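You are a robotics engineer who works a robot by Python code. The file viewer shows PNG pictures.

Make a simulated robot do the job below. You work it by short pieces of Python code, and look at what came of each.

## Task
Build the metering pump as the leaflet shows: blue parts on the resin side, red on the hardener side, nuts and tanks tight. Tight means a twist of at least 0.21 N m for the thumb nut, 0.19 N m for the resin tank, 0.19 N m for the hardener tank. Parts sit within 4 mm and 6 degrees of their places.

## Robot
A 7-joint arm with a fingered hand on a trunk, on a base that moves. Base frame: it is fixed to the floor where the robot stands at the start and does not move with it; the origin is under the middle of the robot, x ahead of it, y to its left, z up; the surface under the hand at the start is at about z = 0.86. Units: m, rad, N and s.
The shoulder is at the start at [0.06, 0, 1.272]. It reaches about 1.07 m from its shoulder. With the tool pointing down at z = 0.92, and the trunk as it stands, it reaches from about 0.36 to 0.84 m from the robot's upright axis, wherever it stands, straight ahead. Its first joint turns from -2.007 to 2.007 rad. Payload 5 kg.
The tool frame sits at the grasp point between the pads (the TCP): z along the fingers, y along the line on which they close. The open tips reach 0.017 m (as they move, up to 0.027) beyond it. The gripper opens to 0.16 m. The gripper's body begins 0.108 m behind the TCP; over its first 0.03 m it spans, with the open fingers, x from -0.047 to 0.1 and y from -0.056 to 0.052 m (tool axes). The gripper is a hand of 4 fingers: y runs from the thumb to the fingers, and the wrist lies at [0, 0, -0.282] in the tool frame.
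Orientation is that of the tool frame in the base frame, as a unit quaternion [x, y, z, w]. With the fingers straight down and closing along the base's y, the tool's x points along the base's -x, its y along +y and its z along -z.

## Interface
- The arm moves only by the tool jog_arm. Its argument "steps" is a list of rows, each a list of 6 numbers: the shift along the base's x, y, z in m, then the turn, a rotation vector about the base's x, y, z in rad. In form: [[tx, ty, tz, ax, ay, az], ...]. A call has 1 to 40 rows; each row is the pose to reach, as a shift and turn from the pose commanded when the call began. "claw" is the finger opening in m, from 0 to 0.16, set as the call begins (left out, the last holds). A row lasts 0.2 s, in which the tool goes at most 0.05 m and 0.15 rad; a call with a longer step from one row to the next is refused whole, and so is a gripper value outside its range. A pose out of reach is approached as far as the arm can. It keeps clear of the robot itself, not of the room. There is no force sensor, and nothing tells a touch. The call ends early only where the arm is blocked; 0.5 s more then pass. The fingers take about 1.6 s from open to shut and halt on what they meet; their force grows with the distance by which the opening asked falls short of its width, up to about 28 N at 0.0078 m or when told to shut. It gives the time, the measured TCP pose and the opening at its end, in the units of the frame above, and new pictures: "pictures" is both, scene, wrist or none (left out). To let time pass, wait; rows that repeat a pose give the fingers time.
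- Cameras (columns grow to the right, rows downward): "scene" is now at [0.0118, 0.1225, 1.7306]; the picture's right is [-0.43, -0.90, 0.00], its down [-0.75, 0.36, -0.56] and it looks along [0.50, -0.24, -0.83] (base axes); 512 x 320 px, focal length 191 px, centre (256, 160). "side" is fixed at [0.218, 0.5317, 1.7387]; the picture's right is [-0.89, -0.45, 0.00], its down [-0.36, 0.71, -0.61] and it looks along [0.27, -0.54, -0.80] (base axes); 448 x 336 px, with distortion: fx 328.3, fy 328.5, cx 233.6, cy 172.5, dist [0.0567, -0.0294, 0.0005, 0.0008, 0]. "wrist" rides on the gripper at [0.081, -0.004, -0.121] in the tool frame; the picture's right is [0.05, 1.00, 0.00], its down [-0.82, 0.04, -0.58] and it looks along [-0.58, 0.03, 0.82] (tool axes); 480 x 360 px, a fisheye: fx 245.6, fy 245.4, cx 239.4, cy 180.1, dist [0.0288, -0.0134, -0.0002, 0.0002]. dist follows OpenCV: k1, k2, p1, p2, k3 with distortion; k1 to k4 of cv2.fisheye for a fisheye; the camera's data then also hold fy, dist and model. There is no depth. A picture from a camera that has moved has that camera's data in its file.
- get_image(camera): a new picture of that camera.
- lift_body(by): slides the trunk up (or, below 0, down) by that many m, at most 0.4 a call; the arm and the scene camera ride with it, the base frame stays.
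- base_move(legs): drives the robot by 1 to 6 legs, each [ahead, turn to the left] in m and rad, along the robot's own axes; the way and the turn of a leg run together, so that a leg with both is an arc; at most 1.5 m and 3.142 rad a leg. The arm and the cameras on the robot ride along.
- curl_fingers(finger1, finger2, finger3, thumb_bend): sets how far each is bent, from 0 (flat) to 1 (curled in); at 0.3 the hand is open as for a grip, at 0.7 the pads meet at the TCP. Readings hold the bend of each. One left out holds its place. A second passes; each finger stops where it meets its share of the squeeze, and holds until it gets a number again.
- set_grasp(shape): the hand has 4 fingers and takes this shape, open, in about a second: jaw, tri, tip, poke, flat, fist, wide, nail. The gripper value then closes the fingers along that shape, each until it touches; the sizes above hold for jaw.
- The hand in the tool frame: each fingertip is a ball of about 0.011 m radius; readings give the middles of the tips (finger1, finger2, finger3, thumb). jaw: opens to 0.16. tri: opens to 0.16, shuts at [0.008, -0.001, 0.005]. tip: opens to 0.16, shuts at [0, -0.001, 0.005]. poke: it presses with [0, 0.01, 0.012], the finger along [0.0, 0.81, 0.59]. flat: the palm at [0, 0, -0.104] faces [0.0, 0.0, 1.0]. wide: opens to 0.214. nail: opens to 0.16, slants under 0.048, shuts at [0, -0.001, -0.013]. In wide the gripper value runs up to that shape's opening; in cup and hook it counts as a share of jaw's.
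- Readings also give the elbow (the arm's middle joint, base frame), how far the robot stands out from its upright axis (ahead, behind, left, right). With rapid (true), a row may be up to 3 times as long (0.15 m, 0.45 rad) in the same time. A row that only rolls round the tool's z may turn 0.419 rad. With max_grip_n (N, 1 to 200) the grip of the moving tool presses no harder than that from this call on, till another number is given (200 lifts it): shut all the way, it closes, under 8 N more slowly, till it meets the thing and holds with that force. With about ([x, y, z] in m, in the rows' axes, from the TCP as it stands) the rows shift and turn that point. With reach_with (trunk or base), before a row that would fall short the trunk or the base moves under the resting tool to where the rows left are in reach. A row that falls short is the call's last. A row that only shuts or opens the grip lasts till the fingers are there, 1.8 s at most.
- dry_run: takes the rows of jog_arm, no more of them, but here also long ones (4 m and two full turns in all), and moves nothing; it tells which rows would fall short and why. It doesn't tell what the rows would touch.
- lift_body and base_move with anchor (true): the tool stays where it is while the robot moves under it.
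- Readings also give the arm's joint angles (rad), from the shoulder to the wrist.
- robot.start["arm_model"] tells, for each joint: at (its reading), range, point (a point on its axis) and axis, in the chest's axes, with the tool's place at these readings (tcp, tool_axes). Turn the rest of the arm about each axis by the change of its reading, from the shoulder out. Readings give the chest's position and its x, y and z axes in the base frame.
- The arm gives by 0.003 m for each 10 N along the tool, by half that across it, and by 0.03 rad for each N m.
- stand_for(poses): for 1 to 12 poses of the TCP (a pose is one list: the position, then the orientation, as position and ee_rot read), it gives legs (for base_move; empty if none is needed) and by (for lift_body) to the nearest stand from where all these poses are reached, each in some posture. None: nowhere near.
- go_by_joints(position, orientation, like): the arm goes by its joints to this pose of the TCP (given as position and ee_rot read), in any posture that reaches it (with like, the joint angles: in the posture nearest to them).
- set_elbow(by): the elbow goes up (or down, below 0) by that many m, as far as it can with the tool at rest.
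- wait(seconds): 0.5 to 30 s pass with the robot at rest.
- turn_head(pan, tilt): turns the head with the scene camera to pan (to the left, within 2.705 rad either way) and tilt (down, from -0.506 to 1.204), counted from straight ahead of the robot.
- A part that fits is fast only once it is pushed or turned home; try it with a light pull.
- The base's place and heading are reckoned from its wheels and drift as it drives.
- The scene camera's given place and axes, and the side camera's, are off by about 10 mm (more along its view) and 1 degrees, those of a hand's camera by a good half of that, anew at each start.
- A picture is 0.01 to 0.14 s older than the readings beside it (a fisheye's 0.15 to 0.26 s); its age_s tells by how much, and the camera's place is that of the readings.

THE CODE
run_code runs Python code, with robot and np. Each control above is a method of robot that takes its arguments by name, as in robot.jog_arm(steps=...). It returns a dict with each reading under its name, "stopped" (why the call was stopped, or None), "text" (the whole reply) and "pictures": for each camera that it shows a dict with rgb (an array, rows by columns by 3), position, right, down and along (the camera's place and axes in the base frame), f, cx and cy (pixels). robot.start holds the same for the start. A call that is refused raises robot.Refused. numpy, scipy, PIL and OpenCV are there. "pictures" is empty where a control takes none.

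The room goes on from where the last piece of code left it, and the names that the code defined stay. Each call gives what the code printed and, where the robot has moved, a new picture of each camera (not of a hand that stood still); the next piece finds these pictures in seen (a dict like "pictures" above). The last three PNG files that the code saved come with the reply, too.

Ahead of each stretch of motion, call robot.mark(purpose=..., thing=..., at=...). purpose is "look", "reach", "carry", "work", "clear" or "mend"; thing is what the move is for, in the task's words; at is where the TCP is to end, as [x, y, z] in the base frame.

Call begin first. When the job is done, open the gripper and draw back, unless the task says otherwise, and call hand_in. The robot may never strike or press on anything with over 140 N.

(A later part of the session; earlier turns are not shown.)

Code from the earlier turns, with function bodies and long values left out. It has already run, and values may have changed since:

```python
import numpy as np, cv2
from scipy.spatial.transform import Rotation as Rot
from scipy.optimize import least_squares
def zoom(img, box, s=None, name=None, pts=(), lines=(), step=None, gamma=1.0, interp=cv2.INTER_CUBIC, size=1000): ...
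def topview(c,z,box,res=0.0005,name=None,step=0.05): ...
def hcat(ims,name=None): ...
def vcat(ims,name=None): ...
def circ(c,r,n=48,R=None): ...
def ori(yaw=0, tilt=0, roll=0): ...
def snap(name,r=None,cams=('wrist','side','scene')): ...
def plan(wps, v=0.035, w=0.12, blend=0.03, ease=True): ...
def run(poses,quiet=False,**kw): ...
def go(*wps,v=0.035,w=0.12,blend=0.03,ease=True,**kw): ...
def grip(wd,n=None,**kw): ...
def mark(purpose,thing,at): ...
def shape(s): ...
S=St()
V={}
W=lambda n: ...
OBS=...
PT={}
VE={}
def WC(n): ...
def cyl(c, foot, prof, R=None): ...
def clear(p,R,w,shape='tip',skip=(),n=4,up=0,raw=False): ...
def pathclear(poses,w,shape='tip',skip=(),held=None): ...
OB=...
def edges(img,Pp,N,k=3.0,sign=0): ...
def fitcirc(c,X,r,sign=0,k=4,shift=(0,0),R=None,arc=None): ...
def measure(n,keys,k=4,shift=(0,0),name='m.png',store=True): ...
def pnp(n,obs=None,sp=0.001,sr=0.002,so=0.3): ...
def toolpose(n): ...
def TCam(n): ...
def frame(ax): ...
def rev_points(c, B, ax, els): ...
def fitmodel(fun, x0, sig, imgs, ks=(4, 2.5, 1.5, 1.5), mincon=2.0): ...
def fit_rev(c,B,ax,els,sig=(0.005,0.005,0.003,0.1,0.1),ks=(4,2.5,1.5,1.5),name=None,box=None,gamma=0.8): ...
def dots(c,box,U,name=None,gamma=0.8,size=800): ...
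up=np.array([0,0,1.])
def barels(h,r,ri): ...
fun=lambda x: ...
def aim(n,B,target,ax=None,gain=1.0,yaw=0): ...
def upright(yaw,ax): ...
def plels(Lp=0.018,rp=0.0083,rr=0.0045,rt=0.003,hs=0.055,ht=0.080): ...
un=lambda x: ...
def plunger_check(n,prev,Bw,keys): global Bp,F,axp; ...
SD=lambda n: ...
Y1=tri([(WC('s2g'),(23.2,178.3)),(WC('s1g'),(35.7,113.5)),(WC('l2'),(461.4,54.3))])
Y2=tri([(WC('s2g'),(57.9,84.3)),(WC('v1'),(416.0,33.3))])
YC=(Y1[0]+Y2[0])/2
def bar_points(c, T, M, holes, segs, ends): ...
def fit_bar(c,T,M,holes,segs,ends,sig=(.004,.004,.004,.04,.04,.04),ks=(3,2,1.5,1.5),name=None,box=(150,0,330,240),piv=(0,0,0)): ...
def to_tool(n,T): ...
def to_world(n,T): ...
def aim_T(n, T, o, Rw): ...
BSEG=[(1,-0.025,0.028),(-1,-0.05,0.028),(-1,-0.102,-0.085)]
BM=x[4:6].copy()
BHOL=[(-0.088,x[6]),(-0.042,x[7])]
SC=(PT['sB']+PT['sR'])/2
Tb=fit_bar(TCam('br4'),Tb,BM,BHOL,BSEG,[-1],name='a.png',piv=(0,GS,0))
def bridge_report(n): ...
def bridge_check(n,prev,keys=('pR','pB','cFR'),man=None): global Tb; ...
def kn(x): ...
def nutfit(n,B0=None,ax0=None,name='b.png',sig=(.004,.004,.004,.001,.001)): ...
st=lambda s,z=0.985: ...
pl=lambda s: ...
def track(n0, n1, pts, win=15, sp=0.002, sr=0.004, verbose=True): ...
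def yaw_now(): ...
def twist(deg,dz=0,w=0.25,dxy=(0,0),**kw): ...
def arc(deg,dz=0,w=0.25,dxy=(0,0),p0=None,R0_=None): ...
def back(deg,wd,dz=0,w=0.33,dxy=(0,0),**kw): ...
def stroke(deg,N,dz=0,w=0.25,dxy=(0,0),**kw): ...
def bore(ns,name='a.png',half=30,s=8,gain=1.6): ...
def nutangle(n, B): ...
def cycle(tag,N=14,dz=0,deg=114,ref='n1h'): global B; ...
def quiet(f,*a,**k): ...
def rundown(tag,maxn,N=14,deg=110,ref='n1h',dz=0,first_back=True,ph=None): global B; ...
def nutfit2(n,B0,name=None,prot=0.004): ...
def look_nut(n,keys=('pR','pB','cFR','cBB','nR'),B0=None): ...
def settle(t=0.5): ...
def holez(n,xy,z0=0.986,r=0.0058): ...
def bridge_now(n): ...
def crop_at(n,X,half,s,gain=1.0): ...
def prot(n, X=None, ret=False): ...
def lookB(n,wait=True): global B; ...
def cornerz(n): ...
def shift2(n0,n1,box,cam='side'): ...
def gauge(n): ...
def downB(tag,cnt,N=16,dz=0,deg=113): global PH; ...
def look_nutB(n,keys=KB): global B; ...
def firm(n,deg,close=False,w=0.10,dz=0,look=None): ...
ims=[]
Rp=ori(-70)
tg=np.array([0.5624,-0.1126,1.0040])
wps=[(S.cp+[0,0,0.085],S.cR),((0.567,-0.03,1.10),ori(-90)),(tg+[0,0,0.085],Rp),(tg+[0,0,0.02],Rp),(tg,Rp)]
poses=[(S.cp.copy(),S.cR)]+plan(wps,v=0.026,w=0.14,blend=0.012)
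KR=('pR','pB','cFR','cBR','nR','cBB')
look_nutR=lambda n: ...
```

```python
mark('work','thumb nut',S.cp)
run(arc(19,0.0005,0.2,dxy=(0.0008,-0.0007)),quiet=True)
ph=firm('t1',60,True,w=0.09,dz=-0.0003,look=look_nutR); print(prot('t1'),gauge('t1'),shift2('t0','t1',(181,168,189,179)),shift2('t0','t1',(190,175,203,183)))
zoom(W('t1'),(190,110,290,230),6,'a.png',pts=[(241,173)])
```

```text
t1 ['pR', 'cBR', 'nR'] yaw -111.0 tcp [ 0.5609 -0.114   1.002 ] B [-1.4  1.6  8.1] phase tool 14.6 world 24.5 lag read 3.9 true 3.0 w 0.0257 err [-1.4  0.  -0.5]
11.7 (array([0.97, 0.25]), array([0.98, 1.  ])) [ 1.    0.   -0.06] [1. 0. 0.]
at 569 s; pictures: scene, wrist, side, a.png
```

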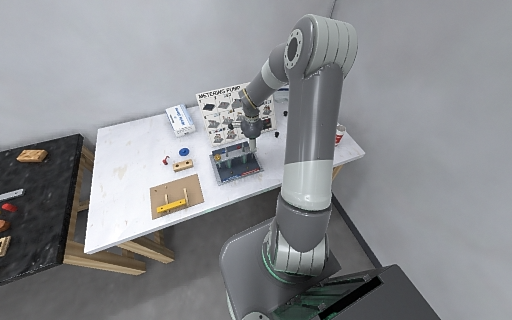

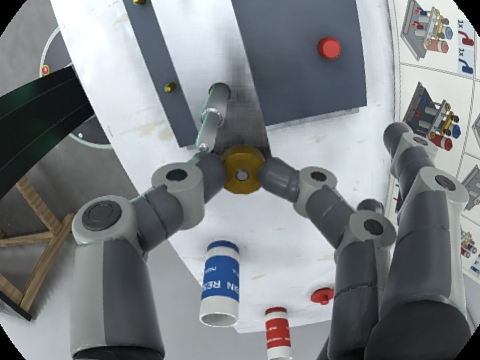

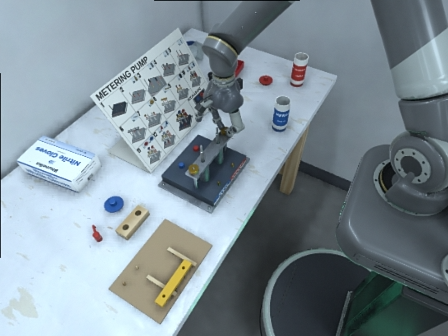

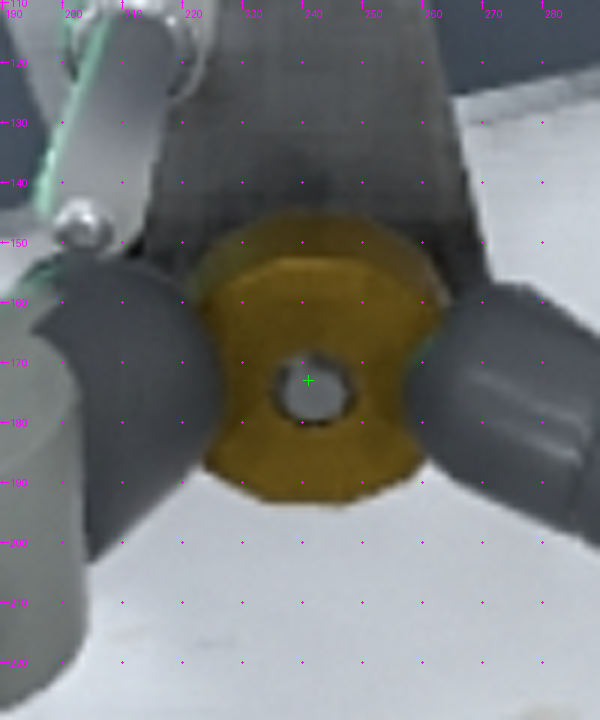

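```python
def plines(n,xy): return cyl(WC(n),[xy[0],xy[1],0],[(0.985,0.0062),(1.025,0.005),(1.052,0.002)])
hcat([zoom(W(n),(150,70,330,220),4,lines=plines(n,(0.5647,-0.0666)),gamma=0.8) for n in('n1I','t1')],'a.png')
hcat([zoom(SD(n),(190,115,240,175),7,step=10,gamma=0.85) for n in('n3E','t0','t1')],'b.png')
r=S.r; print(r['bend'],r['fingertips'],r['width'])
```

```text
[0.27, 0.67, 0.26, 0.64] [[0.0296, 0.0948, 0.0039], [-0.0001, 0.0186, 0.0042], [-0.0292, 0.095, 0.0048], [0.0006, -0.0207, 0.0016]] 0.0257
at 569 s; pictures: a.png, b.png
```

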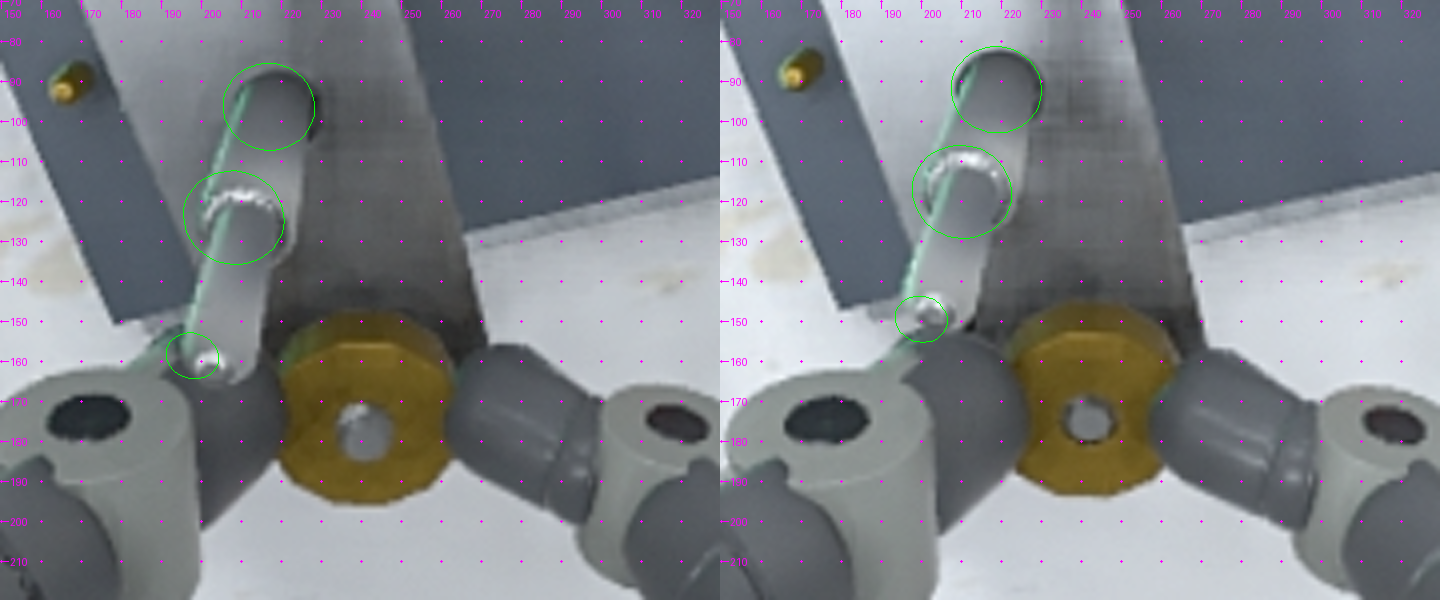

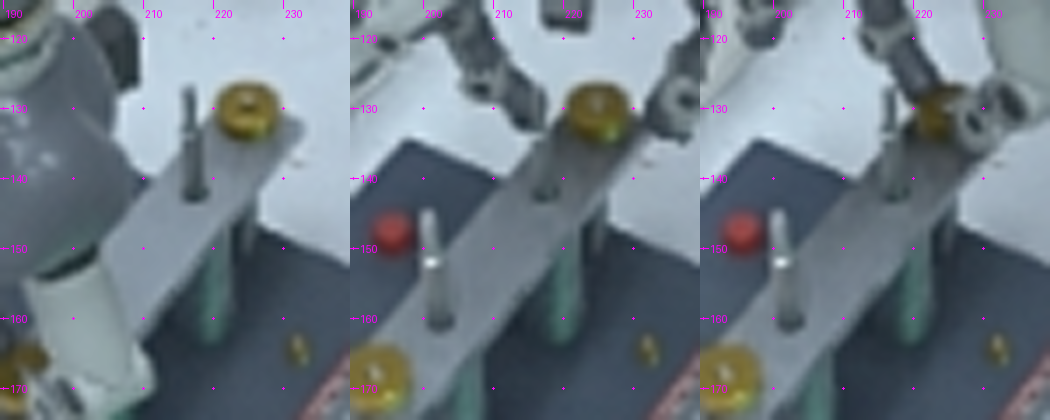

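```python
back(31,0.042,-0.0004,w=0.3,quiet=True); settle(); ph=look_nutR('t2')
ph=firm('t3',17,True,w=0.06,look=look_nutR); print(S.r['fingertips'][1],S.r['fingertips'][3]); ph=firm('t4',17,False,w=0.06,look=look_nutR); print(S.r['fingertips'][1],S.r['fingertips'][3],prot('t4'))
bore(['t2','t3','t4'],half=36,s=6,gain=1.5)
```

```text
t2 ['pR', 'pB', 'cFR', 'cBR', 'nR'] yaw -80.0 tcp [ 0.5615 -0.1139  1.003 ] B [-0.1  0.7  5. ] phase tool 18.6 world 21.6 lag read 1.2 true 3.2 w 0.0409 err [-0.9  0.1 -0.5]
t3 ['pR', 'cFR', 'cBR', 'nR'] yaw -97.0 tcp [ 0.5623 -0.1131  1.0021] B [-0.3  0.3  5.3] phase tool 17.0 world 6.2 lag read 6.2 true 4.4 w 0.0246 err [ 0.1  0.1 -0.9]
[0.0009, 0.0191, 0.0046] [-0.0001, -0.0238, 0.0031]
t4 ['pR', 'cBR', 'nR'] yaw -114.0 tcp [ 0.5617 -0.1128  1.0022] B [-2.1  0.6  6.6] phase tool 16.7 world 19.4 lag read 3.0 true 1.7 w 0.0229 err [ 0.4  0.7 -0.6]
[-0.0004, 0.0181, 0.0047] [0.0009, -0.0217, 0.0029] 11.3
at 577 s; pictures: scene, wrist, side, a.png
```

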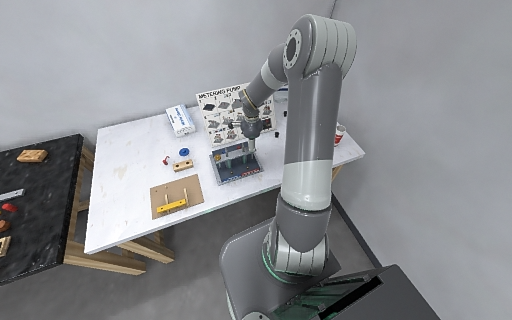

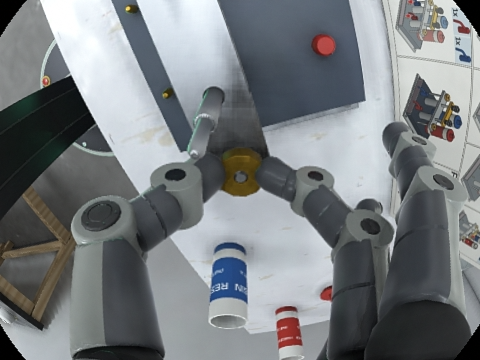

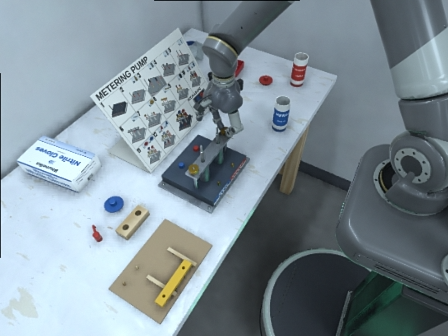

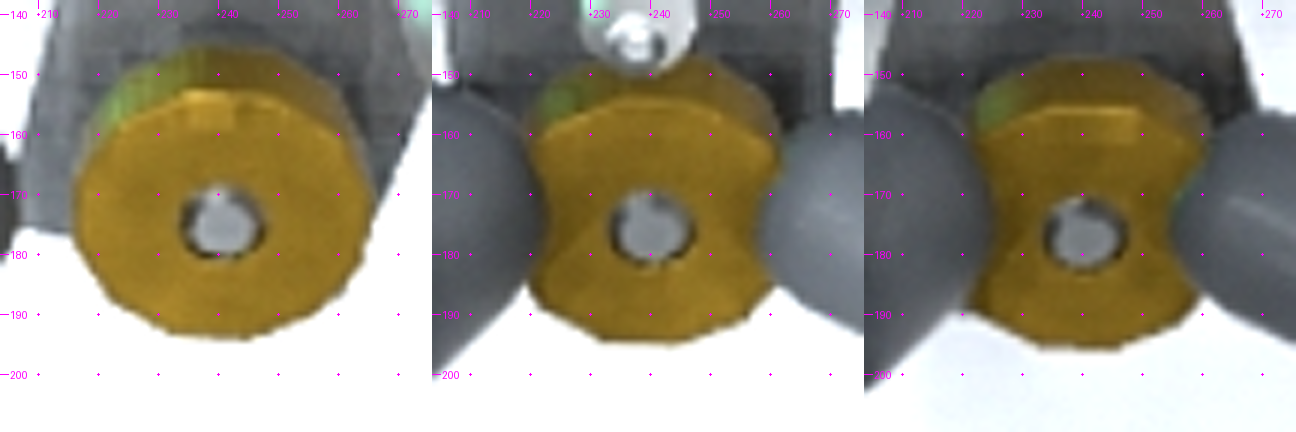

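```python
back(60,0.042,0.0017,w=0.33,quiet=True)
ph=firm('t5',60,True,w=0.09,dz=-0.0004,look=look_nutR); print(S.r['fingertips'][1],S.r['fingertips'][3],prot('t5'),shift2('t0','t5',(181,168,189,179)),shift2('t0','t5',(190,175,203,183)))
zoom(W('t5'),(190,110,290,230),6,'a.png',pts=[(241,173)])
```

```text
t5 ['pR', 'cBR', 'nR'] yaw -114.0 tcp [ 0.5611 -0.1137  1.004 ] B [-0.8  1.1  6.9] phase tool 6.6 world 29.5 lag read 5.8 true 3.2 w 0.0243 err [-1.   0.6 -0.5]
[0.0007, 0.0207, 0.006] [-0.0004, -0.0244, 0.0025] 11.9 [1. 0. 0.] [1. 0. 0.]
at 584 s; pictures: scene, wrist, side, a.png
```

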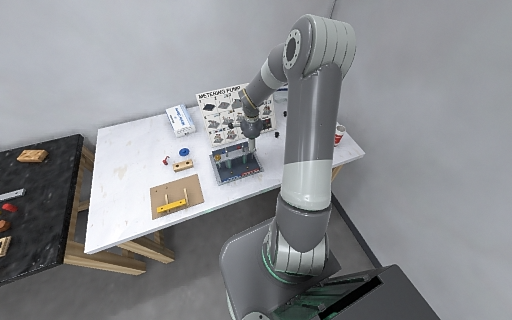

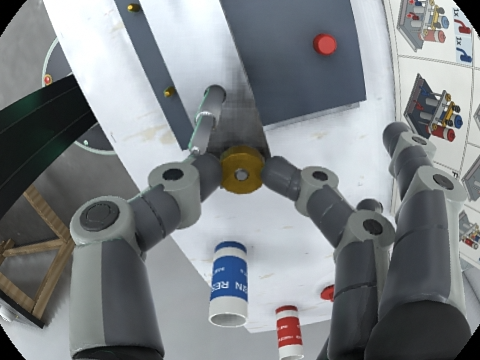

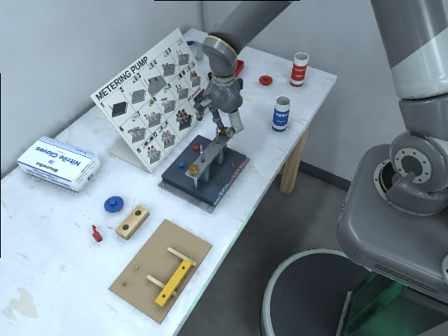

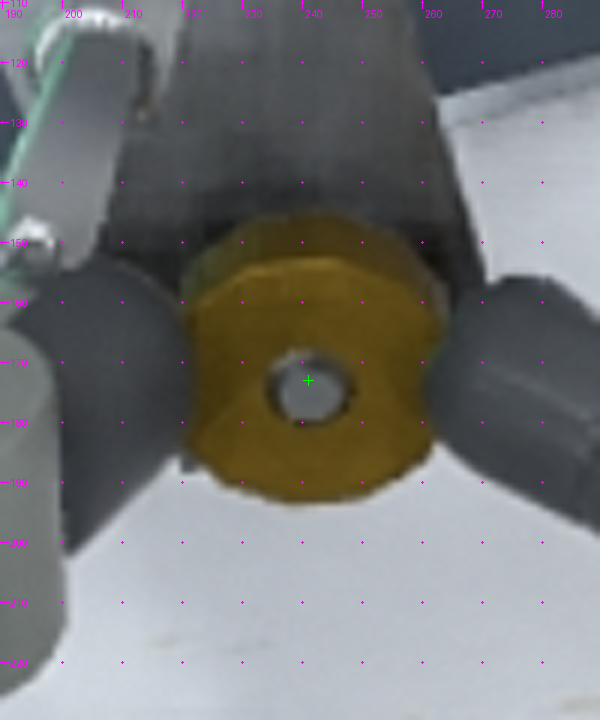

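```python
back(37,0.042,-0.0010,w=0.3,quiet=True); settle(); ph=look_nutR('t6')
for n,cl in(('t7',True),('t8',False),('t9',False)):
    ph=firm(n,12,cl,w=0.05,look=look_nutR); print('    ',S.r['fingertips'][1],S.r['fingertips'][3])
print(prot('t9'),shift2('t0','t9',(181,168,189,179)),shift2('t0','t9',(190,175,203,183)))
bore(['t7','t8','t9'],half=36,s=6,gain=1.5)
```

```text
t6 ['pR', 'pB', 'cFR', 'nR'] yaw -77.0 tcp [ 0.5605 -0.1134  1.004 ] B [-0.5  1.   6.4] phase tool 13.1 world 0.2 lag read 1.3 true 4.3 w 0.0425 err [-1.3  1.3 -0.5]
t7 ['pR', 'cFR', 'cBR', 'nR'] yaw -89.0 tcp [ 0.5614 -0.1138  1.0023] B [-1.3  1.1  6.7] phase tool 6.3 world 24.9 lag read 5.2 true 4.5 w 0.0242 err [-0.8  0.5 -0.8]
     [-0.0002, 0.021, 0.006] [-0.0002, -0.0241, 0.0027]
t8 ['pR', 'cFR', 'cBR', 'nR'] yaw -101.0 tcp [ 0.5607 -0.1134  1.0023] B [-0.5  1.2  5.6] phase tool 6.9 world 12.5 lag read 5.0 true 6.6 w 0.0239 err [-0.8  0.3 -1. ]
     [-0.0002, 0.021, 0.006] [-0.0002, -0.0241, 0.0027]
t9 ['pR', 'cBR', 'nR'] yaw -113.0 tcp [ 0.5625 -0.1108  1.0018] B [-3.   1.3  5.6] phase tool 26.3 world 10.9 lag read 4.4 true 4.1 w 0.024 err [-0.8  3.2 -0.9]
     [-0.0002, 0.021, 0.006] [-0.0001, -0.0236, 0.0042]
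11.6 [1. 0. 0.] [0.99 0.   0.  ]
at 594 s; pictures: scene, wrist, side, a.png
```

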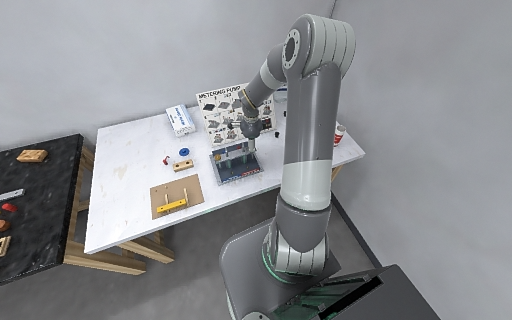

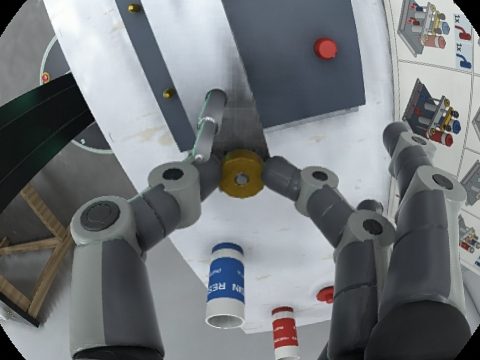

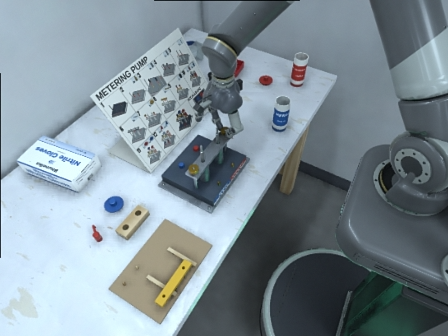

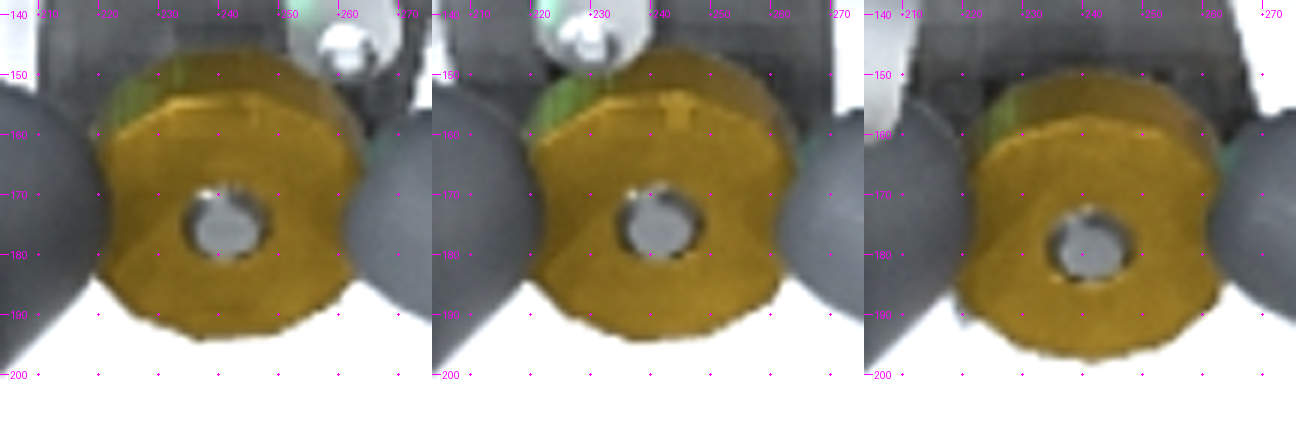

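```python
back(22,0.042,0.0,w=0.3,quiet=True); settle(); ph=look_nutR('t10')
for n,cl in(('t11',True),('t12',False)):
    ph=firm(n,10,cl,w=0.05,look=look_nutR); print('    ',S.r['fingertips'][1],S.r['fingertips'][3])
bore(['t10','t11','t12'],half=36,s=6,gain=1.5)
```

```text
t10 ['pR', 'cFR', 'cBR', 'nR'] yaw -91.0 tcp [ 0.561  -0.1132  1.0029] B [0.1 1.  4.5] phase tool 17.0 world 12.1 lag read 3.3 true 2.5 w 0.044 err [-1.3  1.4 -1.1]
t11 ['pR', 'cFR', 'cBR', 'nR'] yaw -101.0 tcp [ 0.5612 -0.1129  1.0018] B [-0.6  1.1  5.2] phase tool 9.1 world 10.6 lag read 15.0 true 12.5 w 0.0254 err [-2.3  1.8 -1.9]
     [0.0007, 0.021, 0.0048] [0.0003, -0.0233, 0.0029]
t12 ['pR', 'cBR', 'nR'] yaw -111.0 tcp [ 0.5617 -0.1119  1.0018] B [-2.   1.6  5.5] phase tool 27.8 world 11.5 lag read 3.9 true 5.3 w 0.0254 err [-2.1  1.5 -0.1]
     [0.0006, 0.0223, 0.006] [0.0003, -0.0233, 0.0029]
at 601 s; pictures: scene, wrist, side, a.png
```

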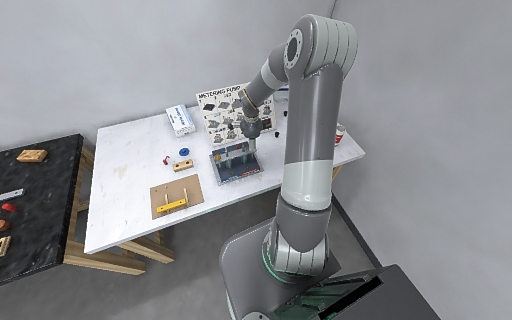

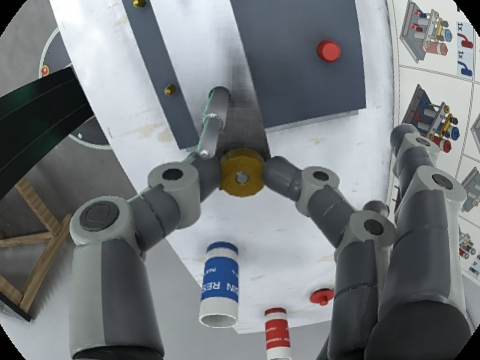

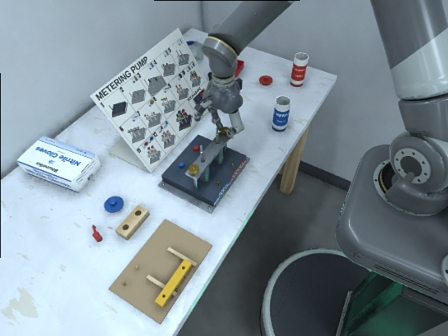

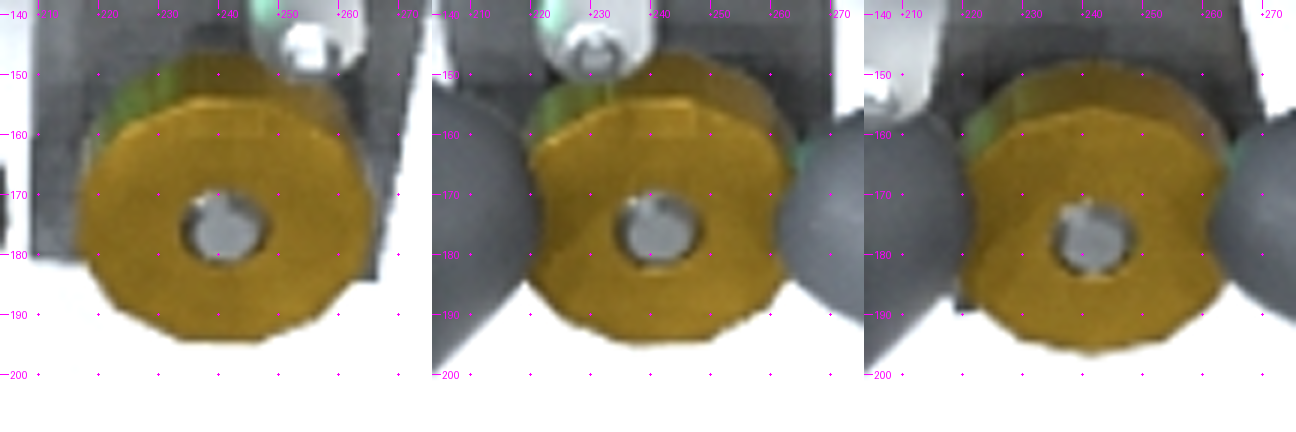

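```python
print('Y1',Y1,'Y2',Y2,'YC',YC); print(BM,BHOL,BSEG); print(Tb)
for n in('br0','br1','br2','br3'): print(n,V[n]['cp'],np.round(V[n]['cR'].as_euler('zyx',degrees=True),1),V[n]['r']['width'])
vcat([hcat([zoom(W(n),(0,0,480,360),1,step=0) for n in('br0','br1','br2')]),hcat([zoom(W(n),(0,0,480,360),1,step=0) for n in('br3','br4','br5')])],'a.png')
topview(WC('br1'),0.886,(0.43,0.62,0.22,0.43),0.0003,'b.png',0.02)
```

```text
Y1 (array([0.4776, 0.2928, 0.8856]), [[0.0, 0.3], [0.0, -0.2], [-0.0, -0.1]]) Y2 (array([0.4825, 0.3766, 0.8867]), [[0.0, 0.0], [0.0, -0.0]]) YC [0.48   0.3347 0.8862]
[0.0197 0.1048] [(-0.088, np.float64(0.004900107168287462)), (-0.042, np.float64(0.006141427853257729))] [(1, -0.025, 0.028), (-1, -0.05, 0.028), (-1, -0.102, -0.085)]
(array([ 0.0638, -0.0012,  0.0074]), array([[-0.0138,  0.9934,  0.1135],
       [ 0.9993,  0.0097,  0.037 ],
       [ 0.0356,  0.1139, -0.9929]]))
br0 [0.5303 0.2447 0.9159] [-86.5   2.3 179.9] 0.0518
br1 [0.5311 0.2439 0.8868] [-86.5   2.3 179.9] 0.0559
br2 [0.5311 0.2439 0.8848] [-86.5   2.3 179.9] 0.0355
br3 [0.5311 0.2439 0.9008] [-86.5   2.3 179.9] 0.0355
at 601 s; pictures: a.png, b.png
```

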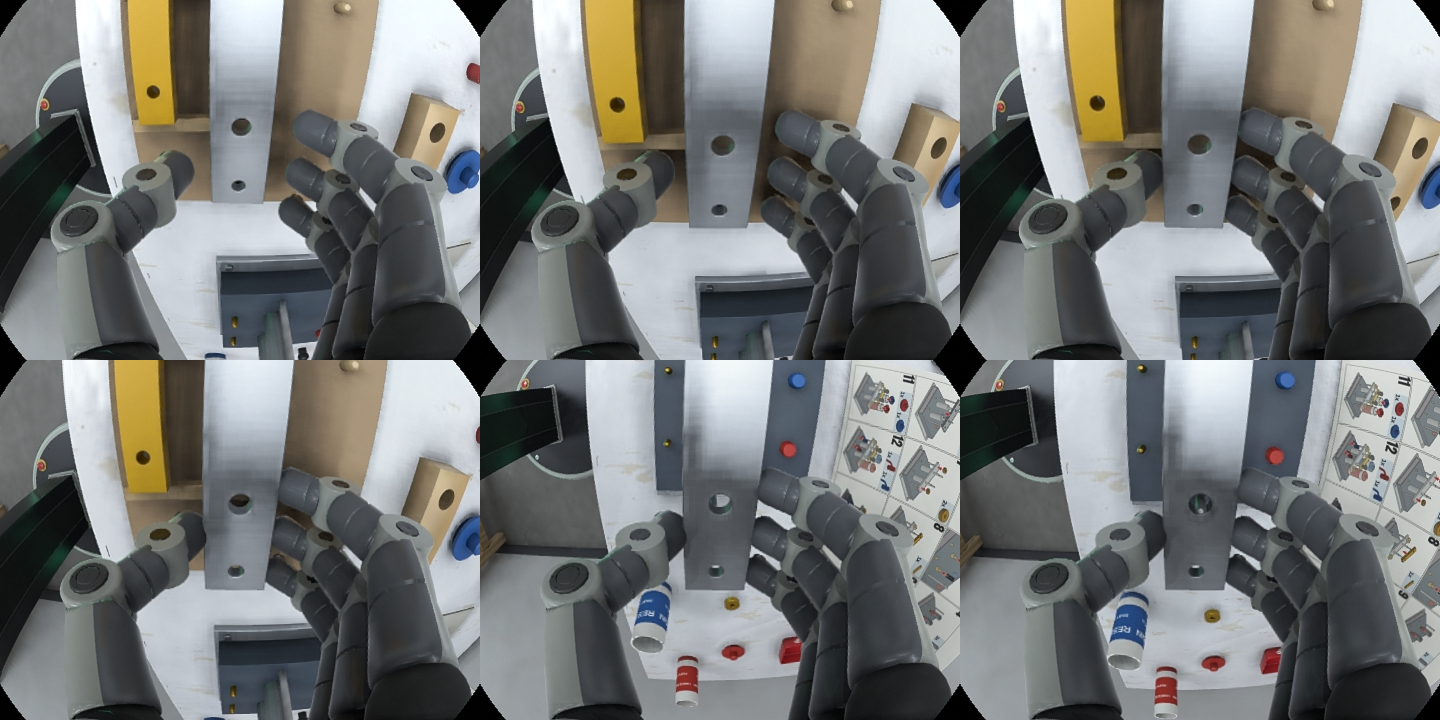

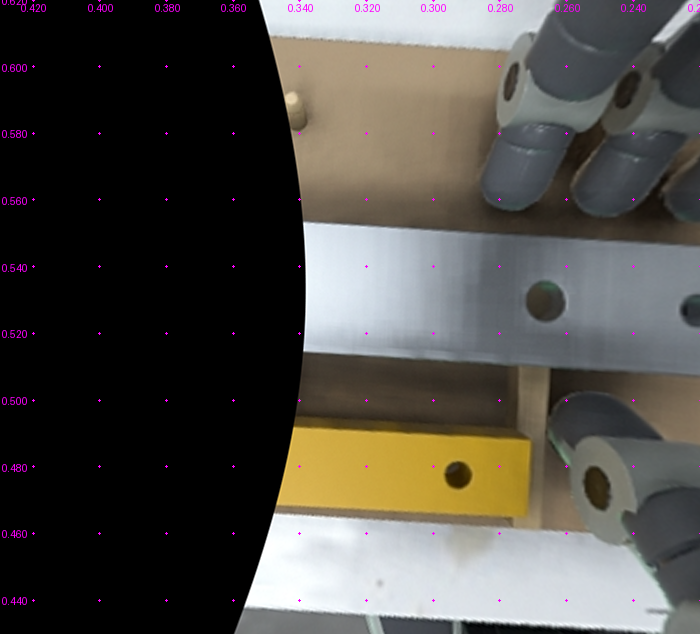

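```python
OB['nutR']=('c',PT['sR'][0],PT['sR'][1],0.015,0.985,1.0); OB['nutB']=('c',PT['sB'][0],PT['sB'][1],0.015,0.985,1.0)
ya=Y2[0]-Y1[0]; YYAW=np.degrees(np.arctan2(ya[1],ya[0]))-90; print(YYAW)
Ry=ori(YYAW-90,0,-2.3); gy=np.array([YC[0],YC[1],0.0])+ya/np.linalg.norm(ya)*(-0.0235); gy[2]=0.888; print(gy)
print(clear(gy,Ry,0.042,'jaw',n=5)); print(clear(gy+[0,0,0.035],Ry,0.16,'jaw',n=3))
mark('clear','thumb nut',S.cp+[0,0,0.09])
wps=[(S.cp+[0,0,0.085],S.cR),((0.54,0.02,1.105),ori(-100)),((0.485,0.26,1.03),Ry),(gy+[0,0,0.07],Ry),(gy+[0,0,0.034],Ry)]
poses=[(S.cp.copy(),S.cR)]+plan(wps,v=0.036,w=0.12,blend=0.018)
print(pathclear(poses[1:],0.044,'tip',skip=('table',)))
mark('reach','yoke',gy); run(poses,claw=0.044); shape('jaw')
snap('y0'); c=WC('y0')
zoom(c,(0,0,480,360),2,'a.png',step=20,pts=[c.proj(Y1[0]),c.proj(Y2[0])]+[c.proj(PT[k]) for k in('kB','kF','kB2','kF2','st1','st2','cFB','nB','sB')])
```

```text
-3.319623930824065
[0.4787 0.3112 0.888 ]
bat1/f3_tip 4 bat2/f1_tip 5 yoke/f1_tip 6 card/th_tip 8 table/th_tip 9
bat2/f1_tip 40 bat1/f3_tip 41 table/th_tip 43
nutR/f2_tip@0 7 bridge/f2_tip@0 13 studR/f2_tip@0 18 yoke/f2_tip@18 26 plRt/f2_tip@4 30 of 19 rows
t=606.5 stop None p [0.4772 0.3126 0.921 ] err mm [-1.5  1.4 -1. ] rot err mrad [-3.   4.9  1.3] w 0.0458 bend [0.02, 0.59, 0.02, 0.58]
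   tips [[0.0313, 0.1223, -0.0125], [0.0003, 0.0334, 0.0066], [-0.0299, 0.1245, -0.015], [-0.0005, -0.0352, 0.0039]] J [-0.305, 0.803, 0.431, 1.895, -0.822, 0.651, 1.072] chest [-0.0004, 0.0007, 1.272]
t=607.4 stop None p [0.4769 0.3122 0.9215] err mm [-1.8  1.  -0.5] rot err mrad [-1.6  3.4  1.3] w 0.1599 bend [0.28, 0.31, 0.29, 0.31]
   tips [[0.0302, 0.0905, 0.0089], [0.0006, 0.0894, 0.0069], [-0.0305, 0.0919, 0.0066], [0.0003, -0.0889, 0.006]] J [-0.305, 0.801, 0.431, 1.899, -0.822, 0.649, 1.073] chest [-0.0004, 0.0005, 1.272]
at 607 s; pictures: scene, wrist, side, a.png
```

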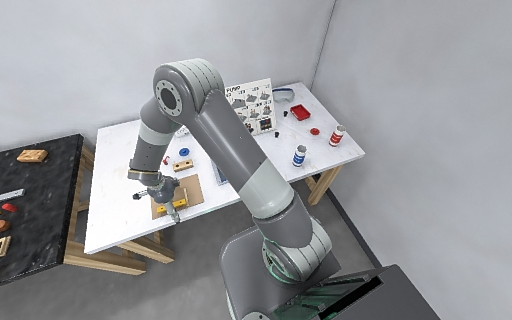

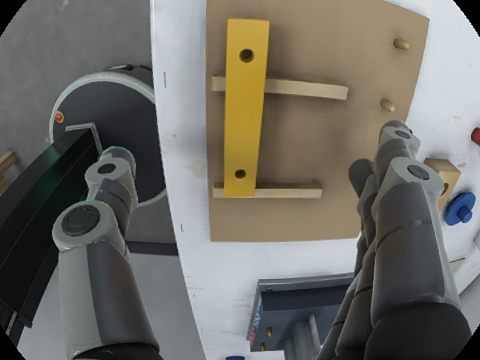

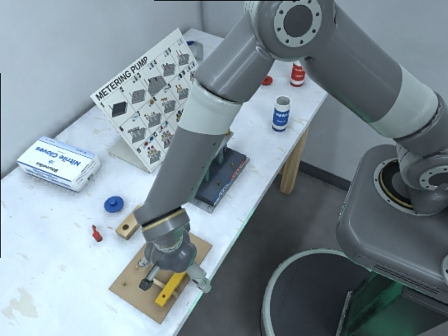

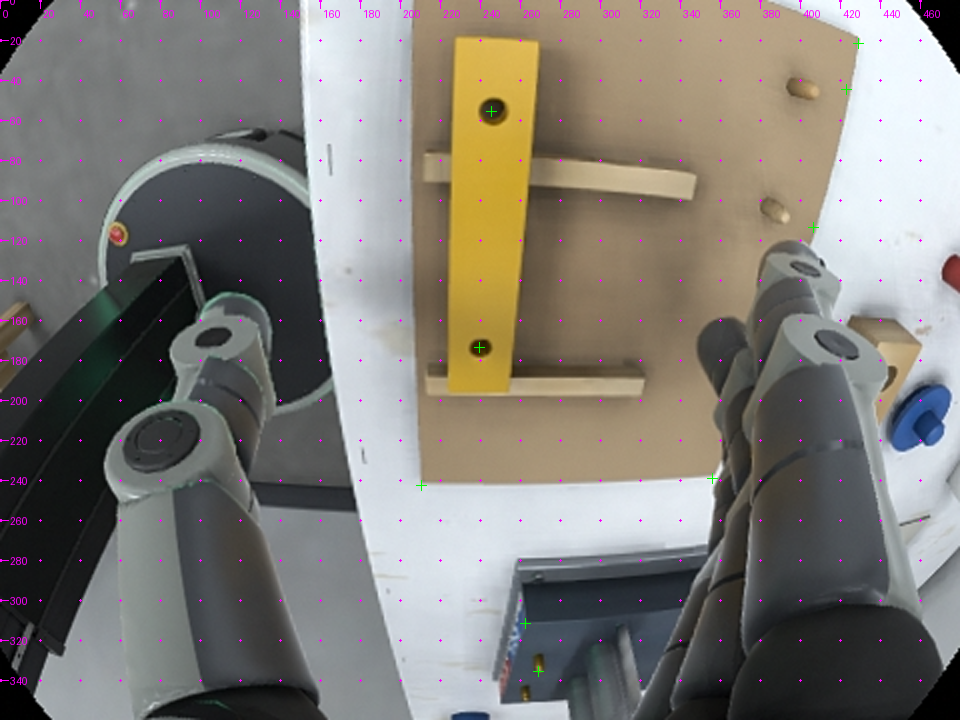

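```python
OBS['y0']={'kF':(210.3,241.6),'kB2':(428.6,18.6)}; c=WC('y0')
measure('y0',['nB','nR'],k=3,name=None); del OBS['y0']['kB2']
for k,Y in(('y1',Y1[0]),('y2',Y2[0])):
    PT[k]=np.array([Y[0],Y[1],0.8860]); uv,r,res,con=fitcirc(c,PT[k],0.0042,1,2.5); OBS['y0'][k]=tuple(uv); print(k,uv,r)
pnp('y0'); c=WC('y0')
Rz_=Rot.from_euler('z',YYAW,degrees=True).as_matrix()
def ymodel(x): 
    T=(np.array([x[0],x[1],0.886]),Rot.from_euler('z',x[2]).as_matrix())
    return [bar_points(c,T,(x[3],x[4]),[(-x[5],x[6]),(x[5],x[6])],[(1,-0.055,0.06),(-1,-0.055,0.06)],[1,-1])]
x,sd,tg,res=fitmodel(ymodel,[YC[0],YC[1],np.radians(YYAW),0.012,0.063,0.042,0.0042],[.003,.003,.03,.002,.003,.002,.001],[c.rgb],ks=(3,2,1.5,1))
print(x,res); YM=x[3:5]; YH=[(-x[5],x[6]),(x[5],x[6])]; YT=(np.array([x[0],x[1],0.886]),Rot.from_euler('z',x[2]).as_matrix())
dots(c,(200,10,300,205),ymodel(x)[0][0],'b.png',size=900)
topview(c,0.874,(0.44,0.57,0.24,0.41),0.0002,'a.png',0.01)
```

```text
nB [269.1 334. ] d [-0.1 -1.3] r 0.0040 res 0.25 con 28
nR [262.  350.2] d [-0.3  0.5] r -0.0008 res 0.05 con 26
y1 [239.8862 173.6584] 0.003965588696984306
y2 [246.2311  55.4588] 0.004157210291758032
pnp y0 e [-0.3  0.3  0.8 -0.8  0.1  1.9] sd [0.1 0.2 0.5 1.7 2.  0.9] res {'kF': [0.3, 0.6], 'nB': [-0.1, 0.8], 'nR': [0.0, -1.0], 'y1': [-0.1, -0.4], 'y2': [-0.1, 0.0]}
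  true tcp [0.4764 0.3125 0.9217] true-cmd mm [-2.3  1.3 -0.3] rot mrad [-0.8  4.6  3.2]
[ 0.4801  0.3344 -0.0594  0.012   0.0645  0.0422  0.0041] 0.15767377356122467
at 607 s; pictures: b.png, a.png
```

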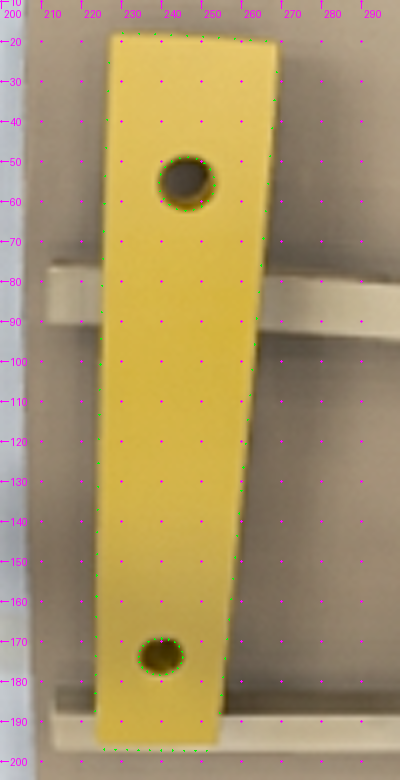

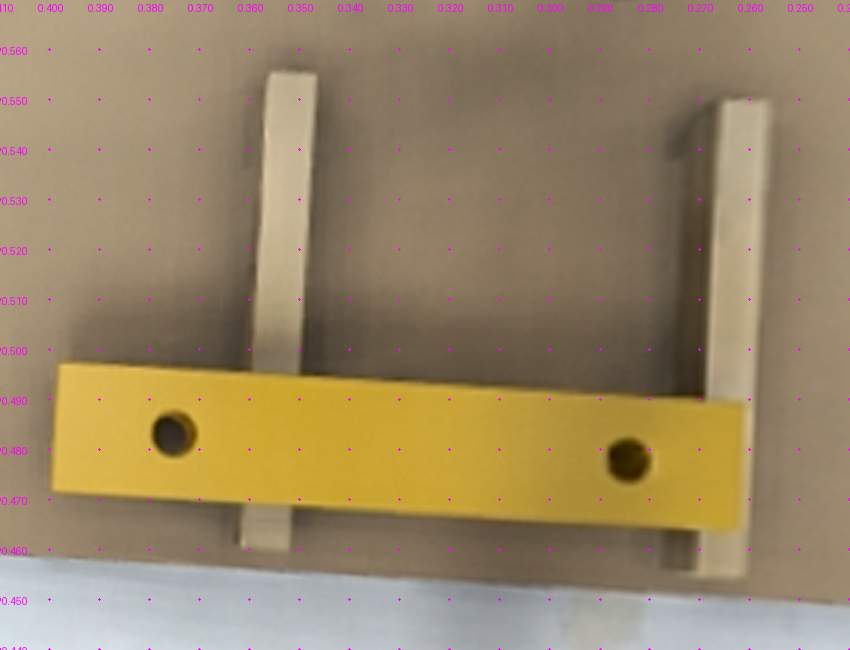

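```python
p,R=toolpose('y0'); Rw=ori(np.degrees(x[2])-90,0,-2.3)
tg=S.cp+(np.array([0.4779,0.3104,0.8885])-p); Rc=Rw*R.inv()*S.cR
go((tg+[0,0,0.02],Rc),(tg,Rc),v=0.006,blend=0.004,claw=0.042); settle()
snap('y1'); t=TCam('y1'); VE['y1']=VE['y0'].copy(); YT1=to_tool('y1',YT)
YSEG=[(1,0.012,0.06),(-1,-0.008,0.06),(-1,-0.062,-0.045)]
YT1=fit_bar(t,YT1,YM,YH,YSEG,[1,-1],sig=(.004,.004,.004,.01,.01,.03),name='b.png',box=(170,0,330,240)); print(YT1)
```

```text
t=609.5 stop None p [0.4794 0.3093 0.8887] err mm [-0.8  0.2 -0.1] rot err mrad [ 0.5  2.2 -2.4] w 0.0508 bend [0.59, 0.59, 0.59, 0.55]
   tips [[0.0295, 0.0324, 0.0069], [0.0006, 0.0321, 0.0061], [-0.0296, 0.0322, 0.0063], [-0.0006, -0.0421, 0.004]] J [-0.337, 0.859, 0.379, 1.888, -0.841, 0.576, 1.129] chest [-0.0004, 0.0005, 1.272]
bar moved [-0.  -0.6 -0.1 14.1 -0.8  3. ] sd [0.  0.1 0.2 3.7 9.5 1.1] res 0.19
(array([0.0252, 0.0007, 0.0034]), array([[ 0.0039,  0.9999, -0.0122],
       [ 0.9991, -0.0034,  0.0426],
       [ 0.0426, -0.0123, -0.999 ]]))
at 610 s; pictures: scene, wrist, side, b.png
```

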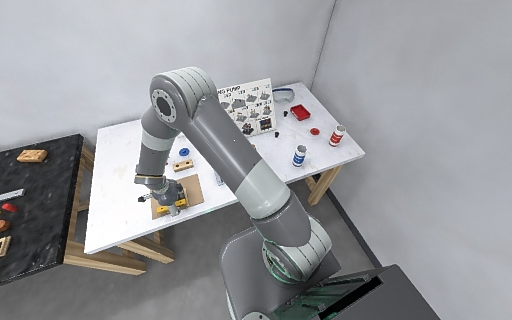

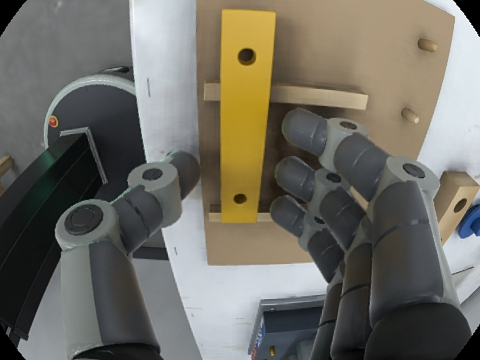

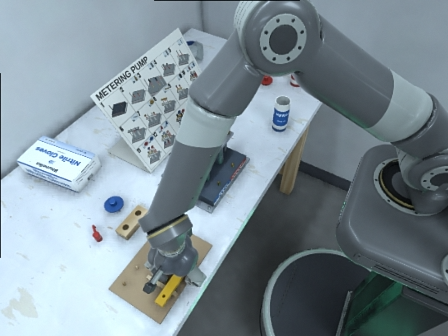

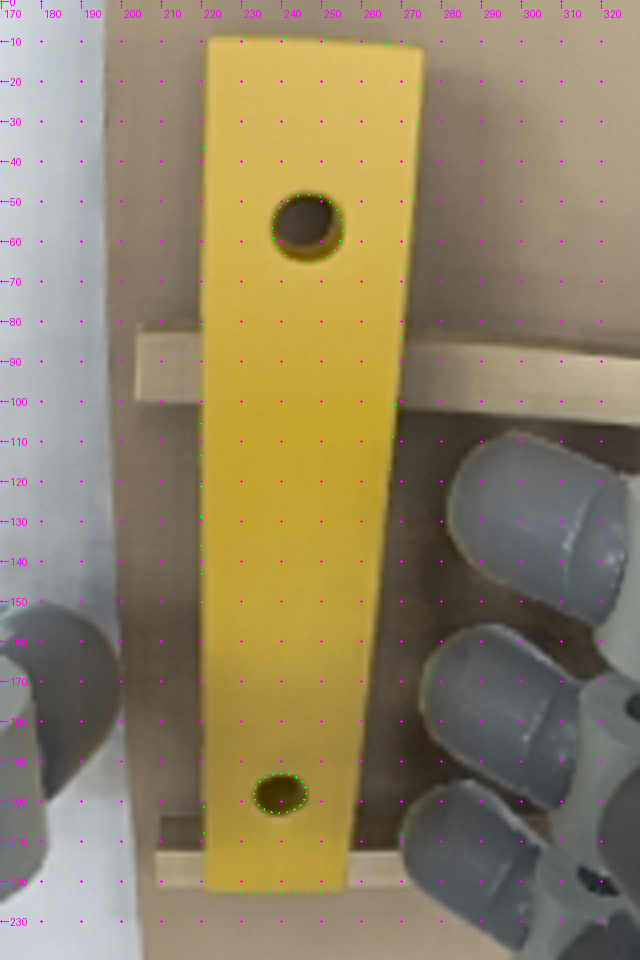

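```python
run([(S.cp+[0,0,-0.0016],S.cR)],quiet=True); grip(0.0,20)
snap('y2'); YSEG=[(1,0.022,0.06),(-1,-0.008,0.06),(-1,-0.062,-0.045)]
YT2=fit_bar(TCam('y2'),YT1,YM,YH,YSEG,[1,-1],sig=(.004,.004,.004,.03,.05,.03)); print(YT2[0])
mark('carry','yoke',[SC[0],SC[1],1.07])
go((S.cp+[0,0,0.018],S.cR),v=0.007); snap('y3')
YT3=fit_bar(TCam('y3'),YT2,YM,YH,YSEG,[1,-1],sig=(.004,.004,.004,.03,.05,.03),name='b.png',box=(170,0,330,240)); print(YT3)
```

```text
t=612.2 stop None p [0.4792 0.3103 0.8868] err mm [-1.   1.2 -0.4] rot err mrad [ 0.5  2.2 -2.4] w 0.0181 bend [0.65, 0.65, 0.65, 0.66]
   tips [[0.0296, 0.0212, 0.0054], [0.0001, 0.021, 0.0067], [-0.0304, 0.0213, 0.0057], [0.0003, -0.0213, 0.0041]] J [-0.34, 0.862, 0.377, 1.887, -0.841, 0.574, 1.133] chest [-0.0005, 0.0005, 1.272]
bar moved [ 0.3 -0.3  3.6 46.9 -7.1 11.8] sd [ 0.1  0.1  0.2  3.4 16.9  1.6] res 0.16
[ 0.0248  0.0012 -0.0002]
t=613.7 stop None p [0.4799 0.3103 0.9056] err mm [-0.3  1.2  0.4] rot err mrad [ 0.5  2.2 -2.4] w 0.019 bend [0.65, 0.65, 0.65, 0.66]
   tips [[0.0294, 0.0201, 0.0065], [0.0001, 0.021, 0.0067], [-0.0304, 0.0213, 0.0057], [0.0003, -0.0213, 0.0041]] J [-0.325, 0.826, 0.4, 1.894, -0.826, 0.609, 1.101] chest [-0.0004, 0.0006, 1.272]
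bar moved [ 0.9  0.2  1.6  2.3 96.4  4.1] sd [ 0.1  0.1  0.3  4.5 29.2  1.8] res 0.14
(array([ 0.025 ,  0.0021, -0.0017]), array([[ 0.0253,  0.9979, -0.0595],
       [ 0.9911, -0.0172,  0.132 ],
       [ 0.1307, -0.0623, -0.9895]]))
at 614 s; pictures: scene, wrist, side, b.png
```

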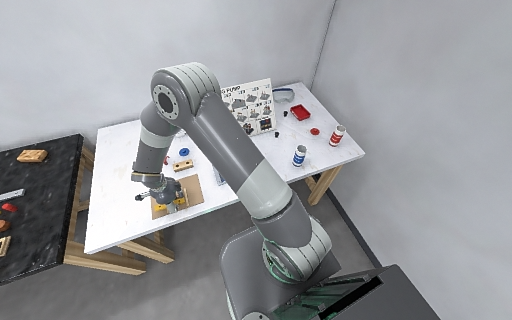

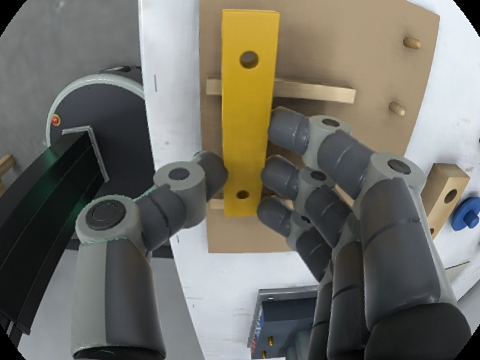

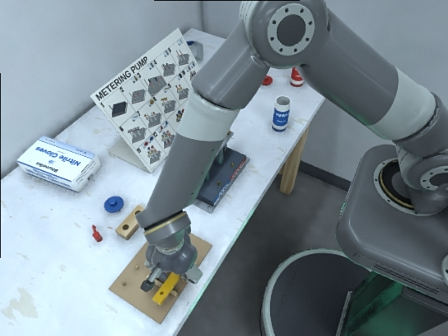

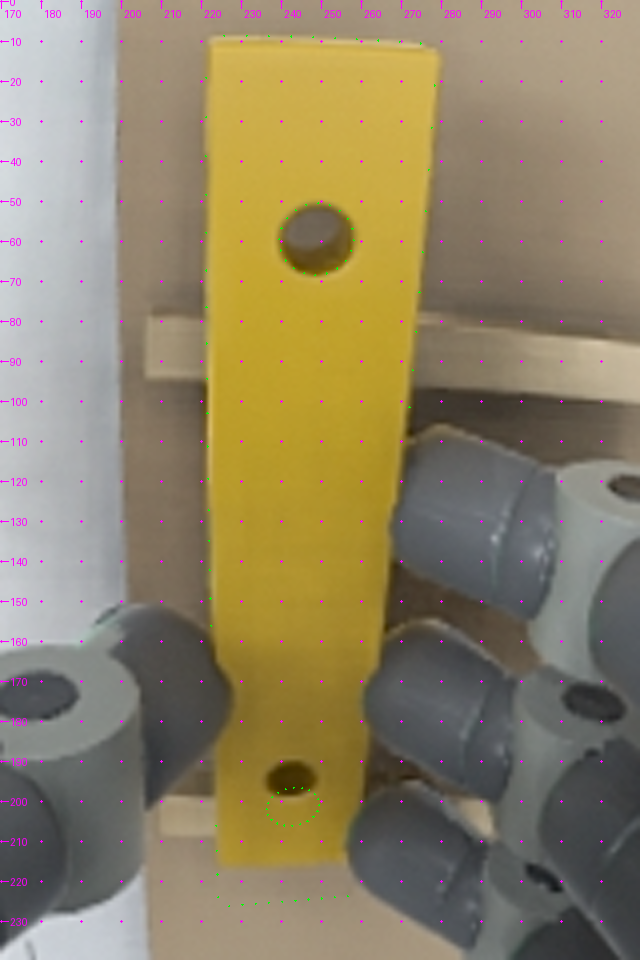

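```python
def yoke_from(n,h1,h2,T0,name=None,box=(170,0,330,240),segs=None):
    t=TCam(n); best=None
    for pitch in np.arange(-0.35,0.36,0.05):
        # both hole centres on their rays, 84.4 mm apart, at this pitch
        d1,d2=t.ray(h1),t.ray(h2)
        s=least_squares(lambda q:[np.linalg.norm((t.pos+d2*q[1])-(t.pos+d1*q[0]))-2*YH[1][0],((t.pos+d2*q[1])-(t.pos+d1*q[0]))[2]+2*YH[1][0]*np.sin(pitch)],[0.16,0.13]).x
        A,Bq=t.pos+d1*s[0],t.pos+d2*s[1]; ey=(Bq-A)/np.linalg.norm(Bq-A); ez=T0[1][:,2]-ey*(T0[1][:,2]@ey); ez/=np.linalg.norm(ez); T=((A+Bq)/2,np.stack([np.cross(ey,ez),ey,ez],1))
        U,N=bar_points(t,T,YM,YH,segs or YSEG,[1,-1]); d,mx=edges(t.rgb,U,N,2); sc=np.mean(np.minimum(mx,25)*np.exp(-d**2/1.0))
        if best is None or sc>best[0]: best=(sc,T,pitch)
    T=fit_bar(t,best[1],YM,YH,segs or YSEG,[1,-1],sig=(.003,.003,.003,.05,.03,.03),ks=(2,1.5,1.2),name=name,box=box)
    print('origin',T[0],'pitch %.1f roll %.1f yaw %.1f'%(np.degrees(-np.arcsin(T[1][2,1])),np.degrees(np.arcsin(T[1][1,2])),np.degrees(np.arcsin(T[1][1,1]))))
    return T
YT3=yoke_from('y3',(242.3,194.5),(248.6,59.4),YT1,'b.png')
hcat([zoom(W('y2'),(170,0,330,240),3,gamma=0.8),zoom(SD('y3'),(135,245,215,325),8,gamma=0.8)],'a.png')
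```

```text
bar moved [  0.1  -0.5  -1.2 -10.7  72.3  -2.1] sd [ 0.   0.1  0.2  3.4 20.5  1.3] res 0.17
origin [0.0253 0.0019 0.0013] pitch 8.0 roll 6.7 yaw -0.8
at 614 s; pictures: b.png, a.png
```

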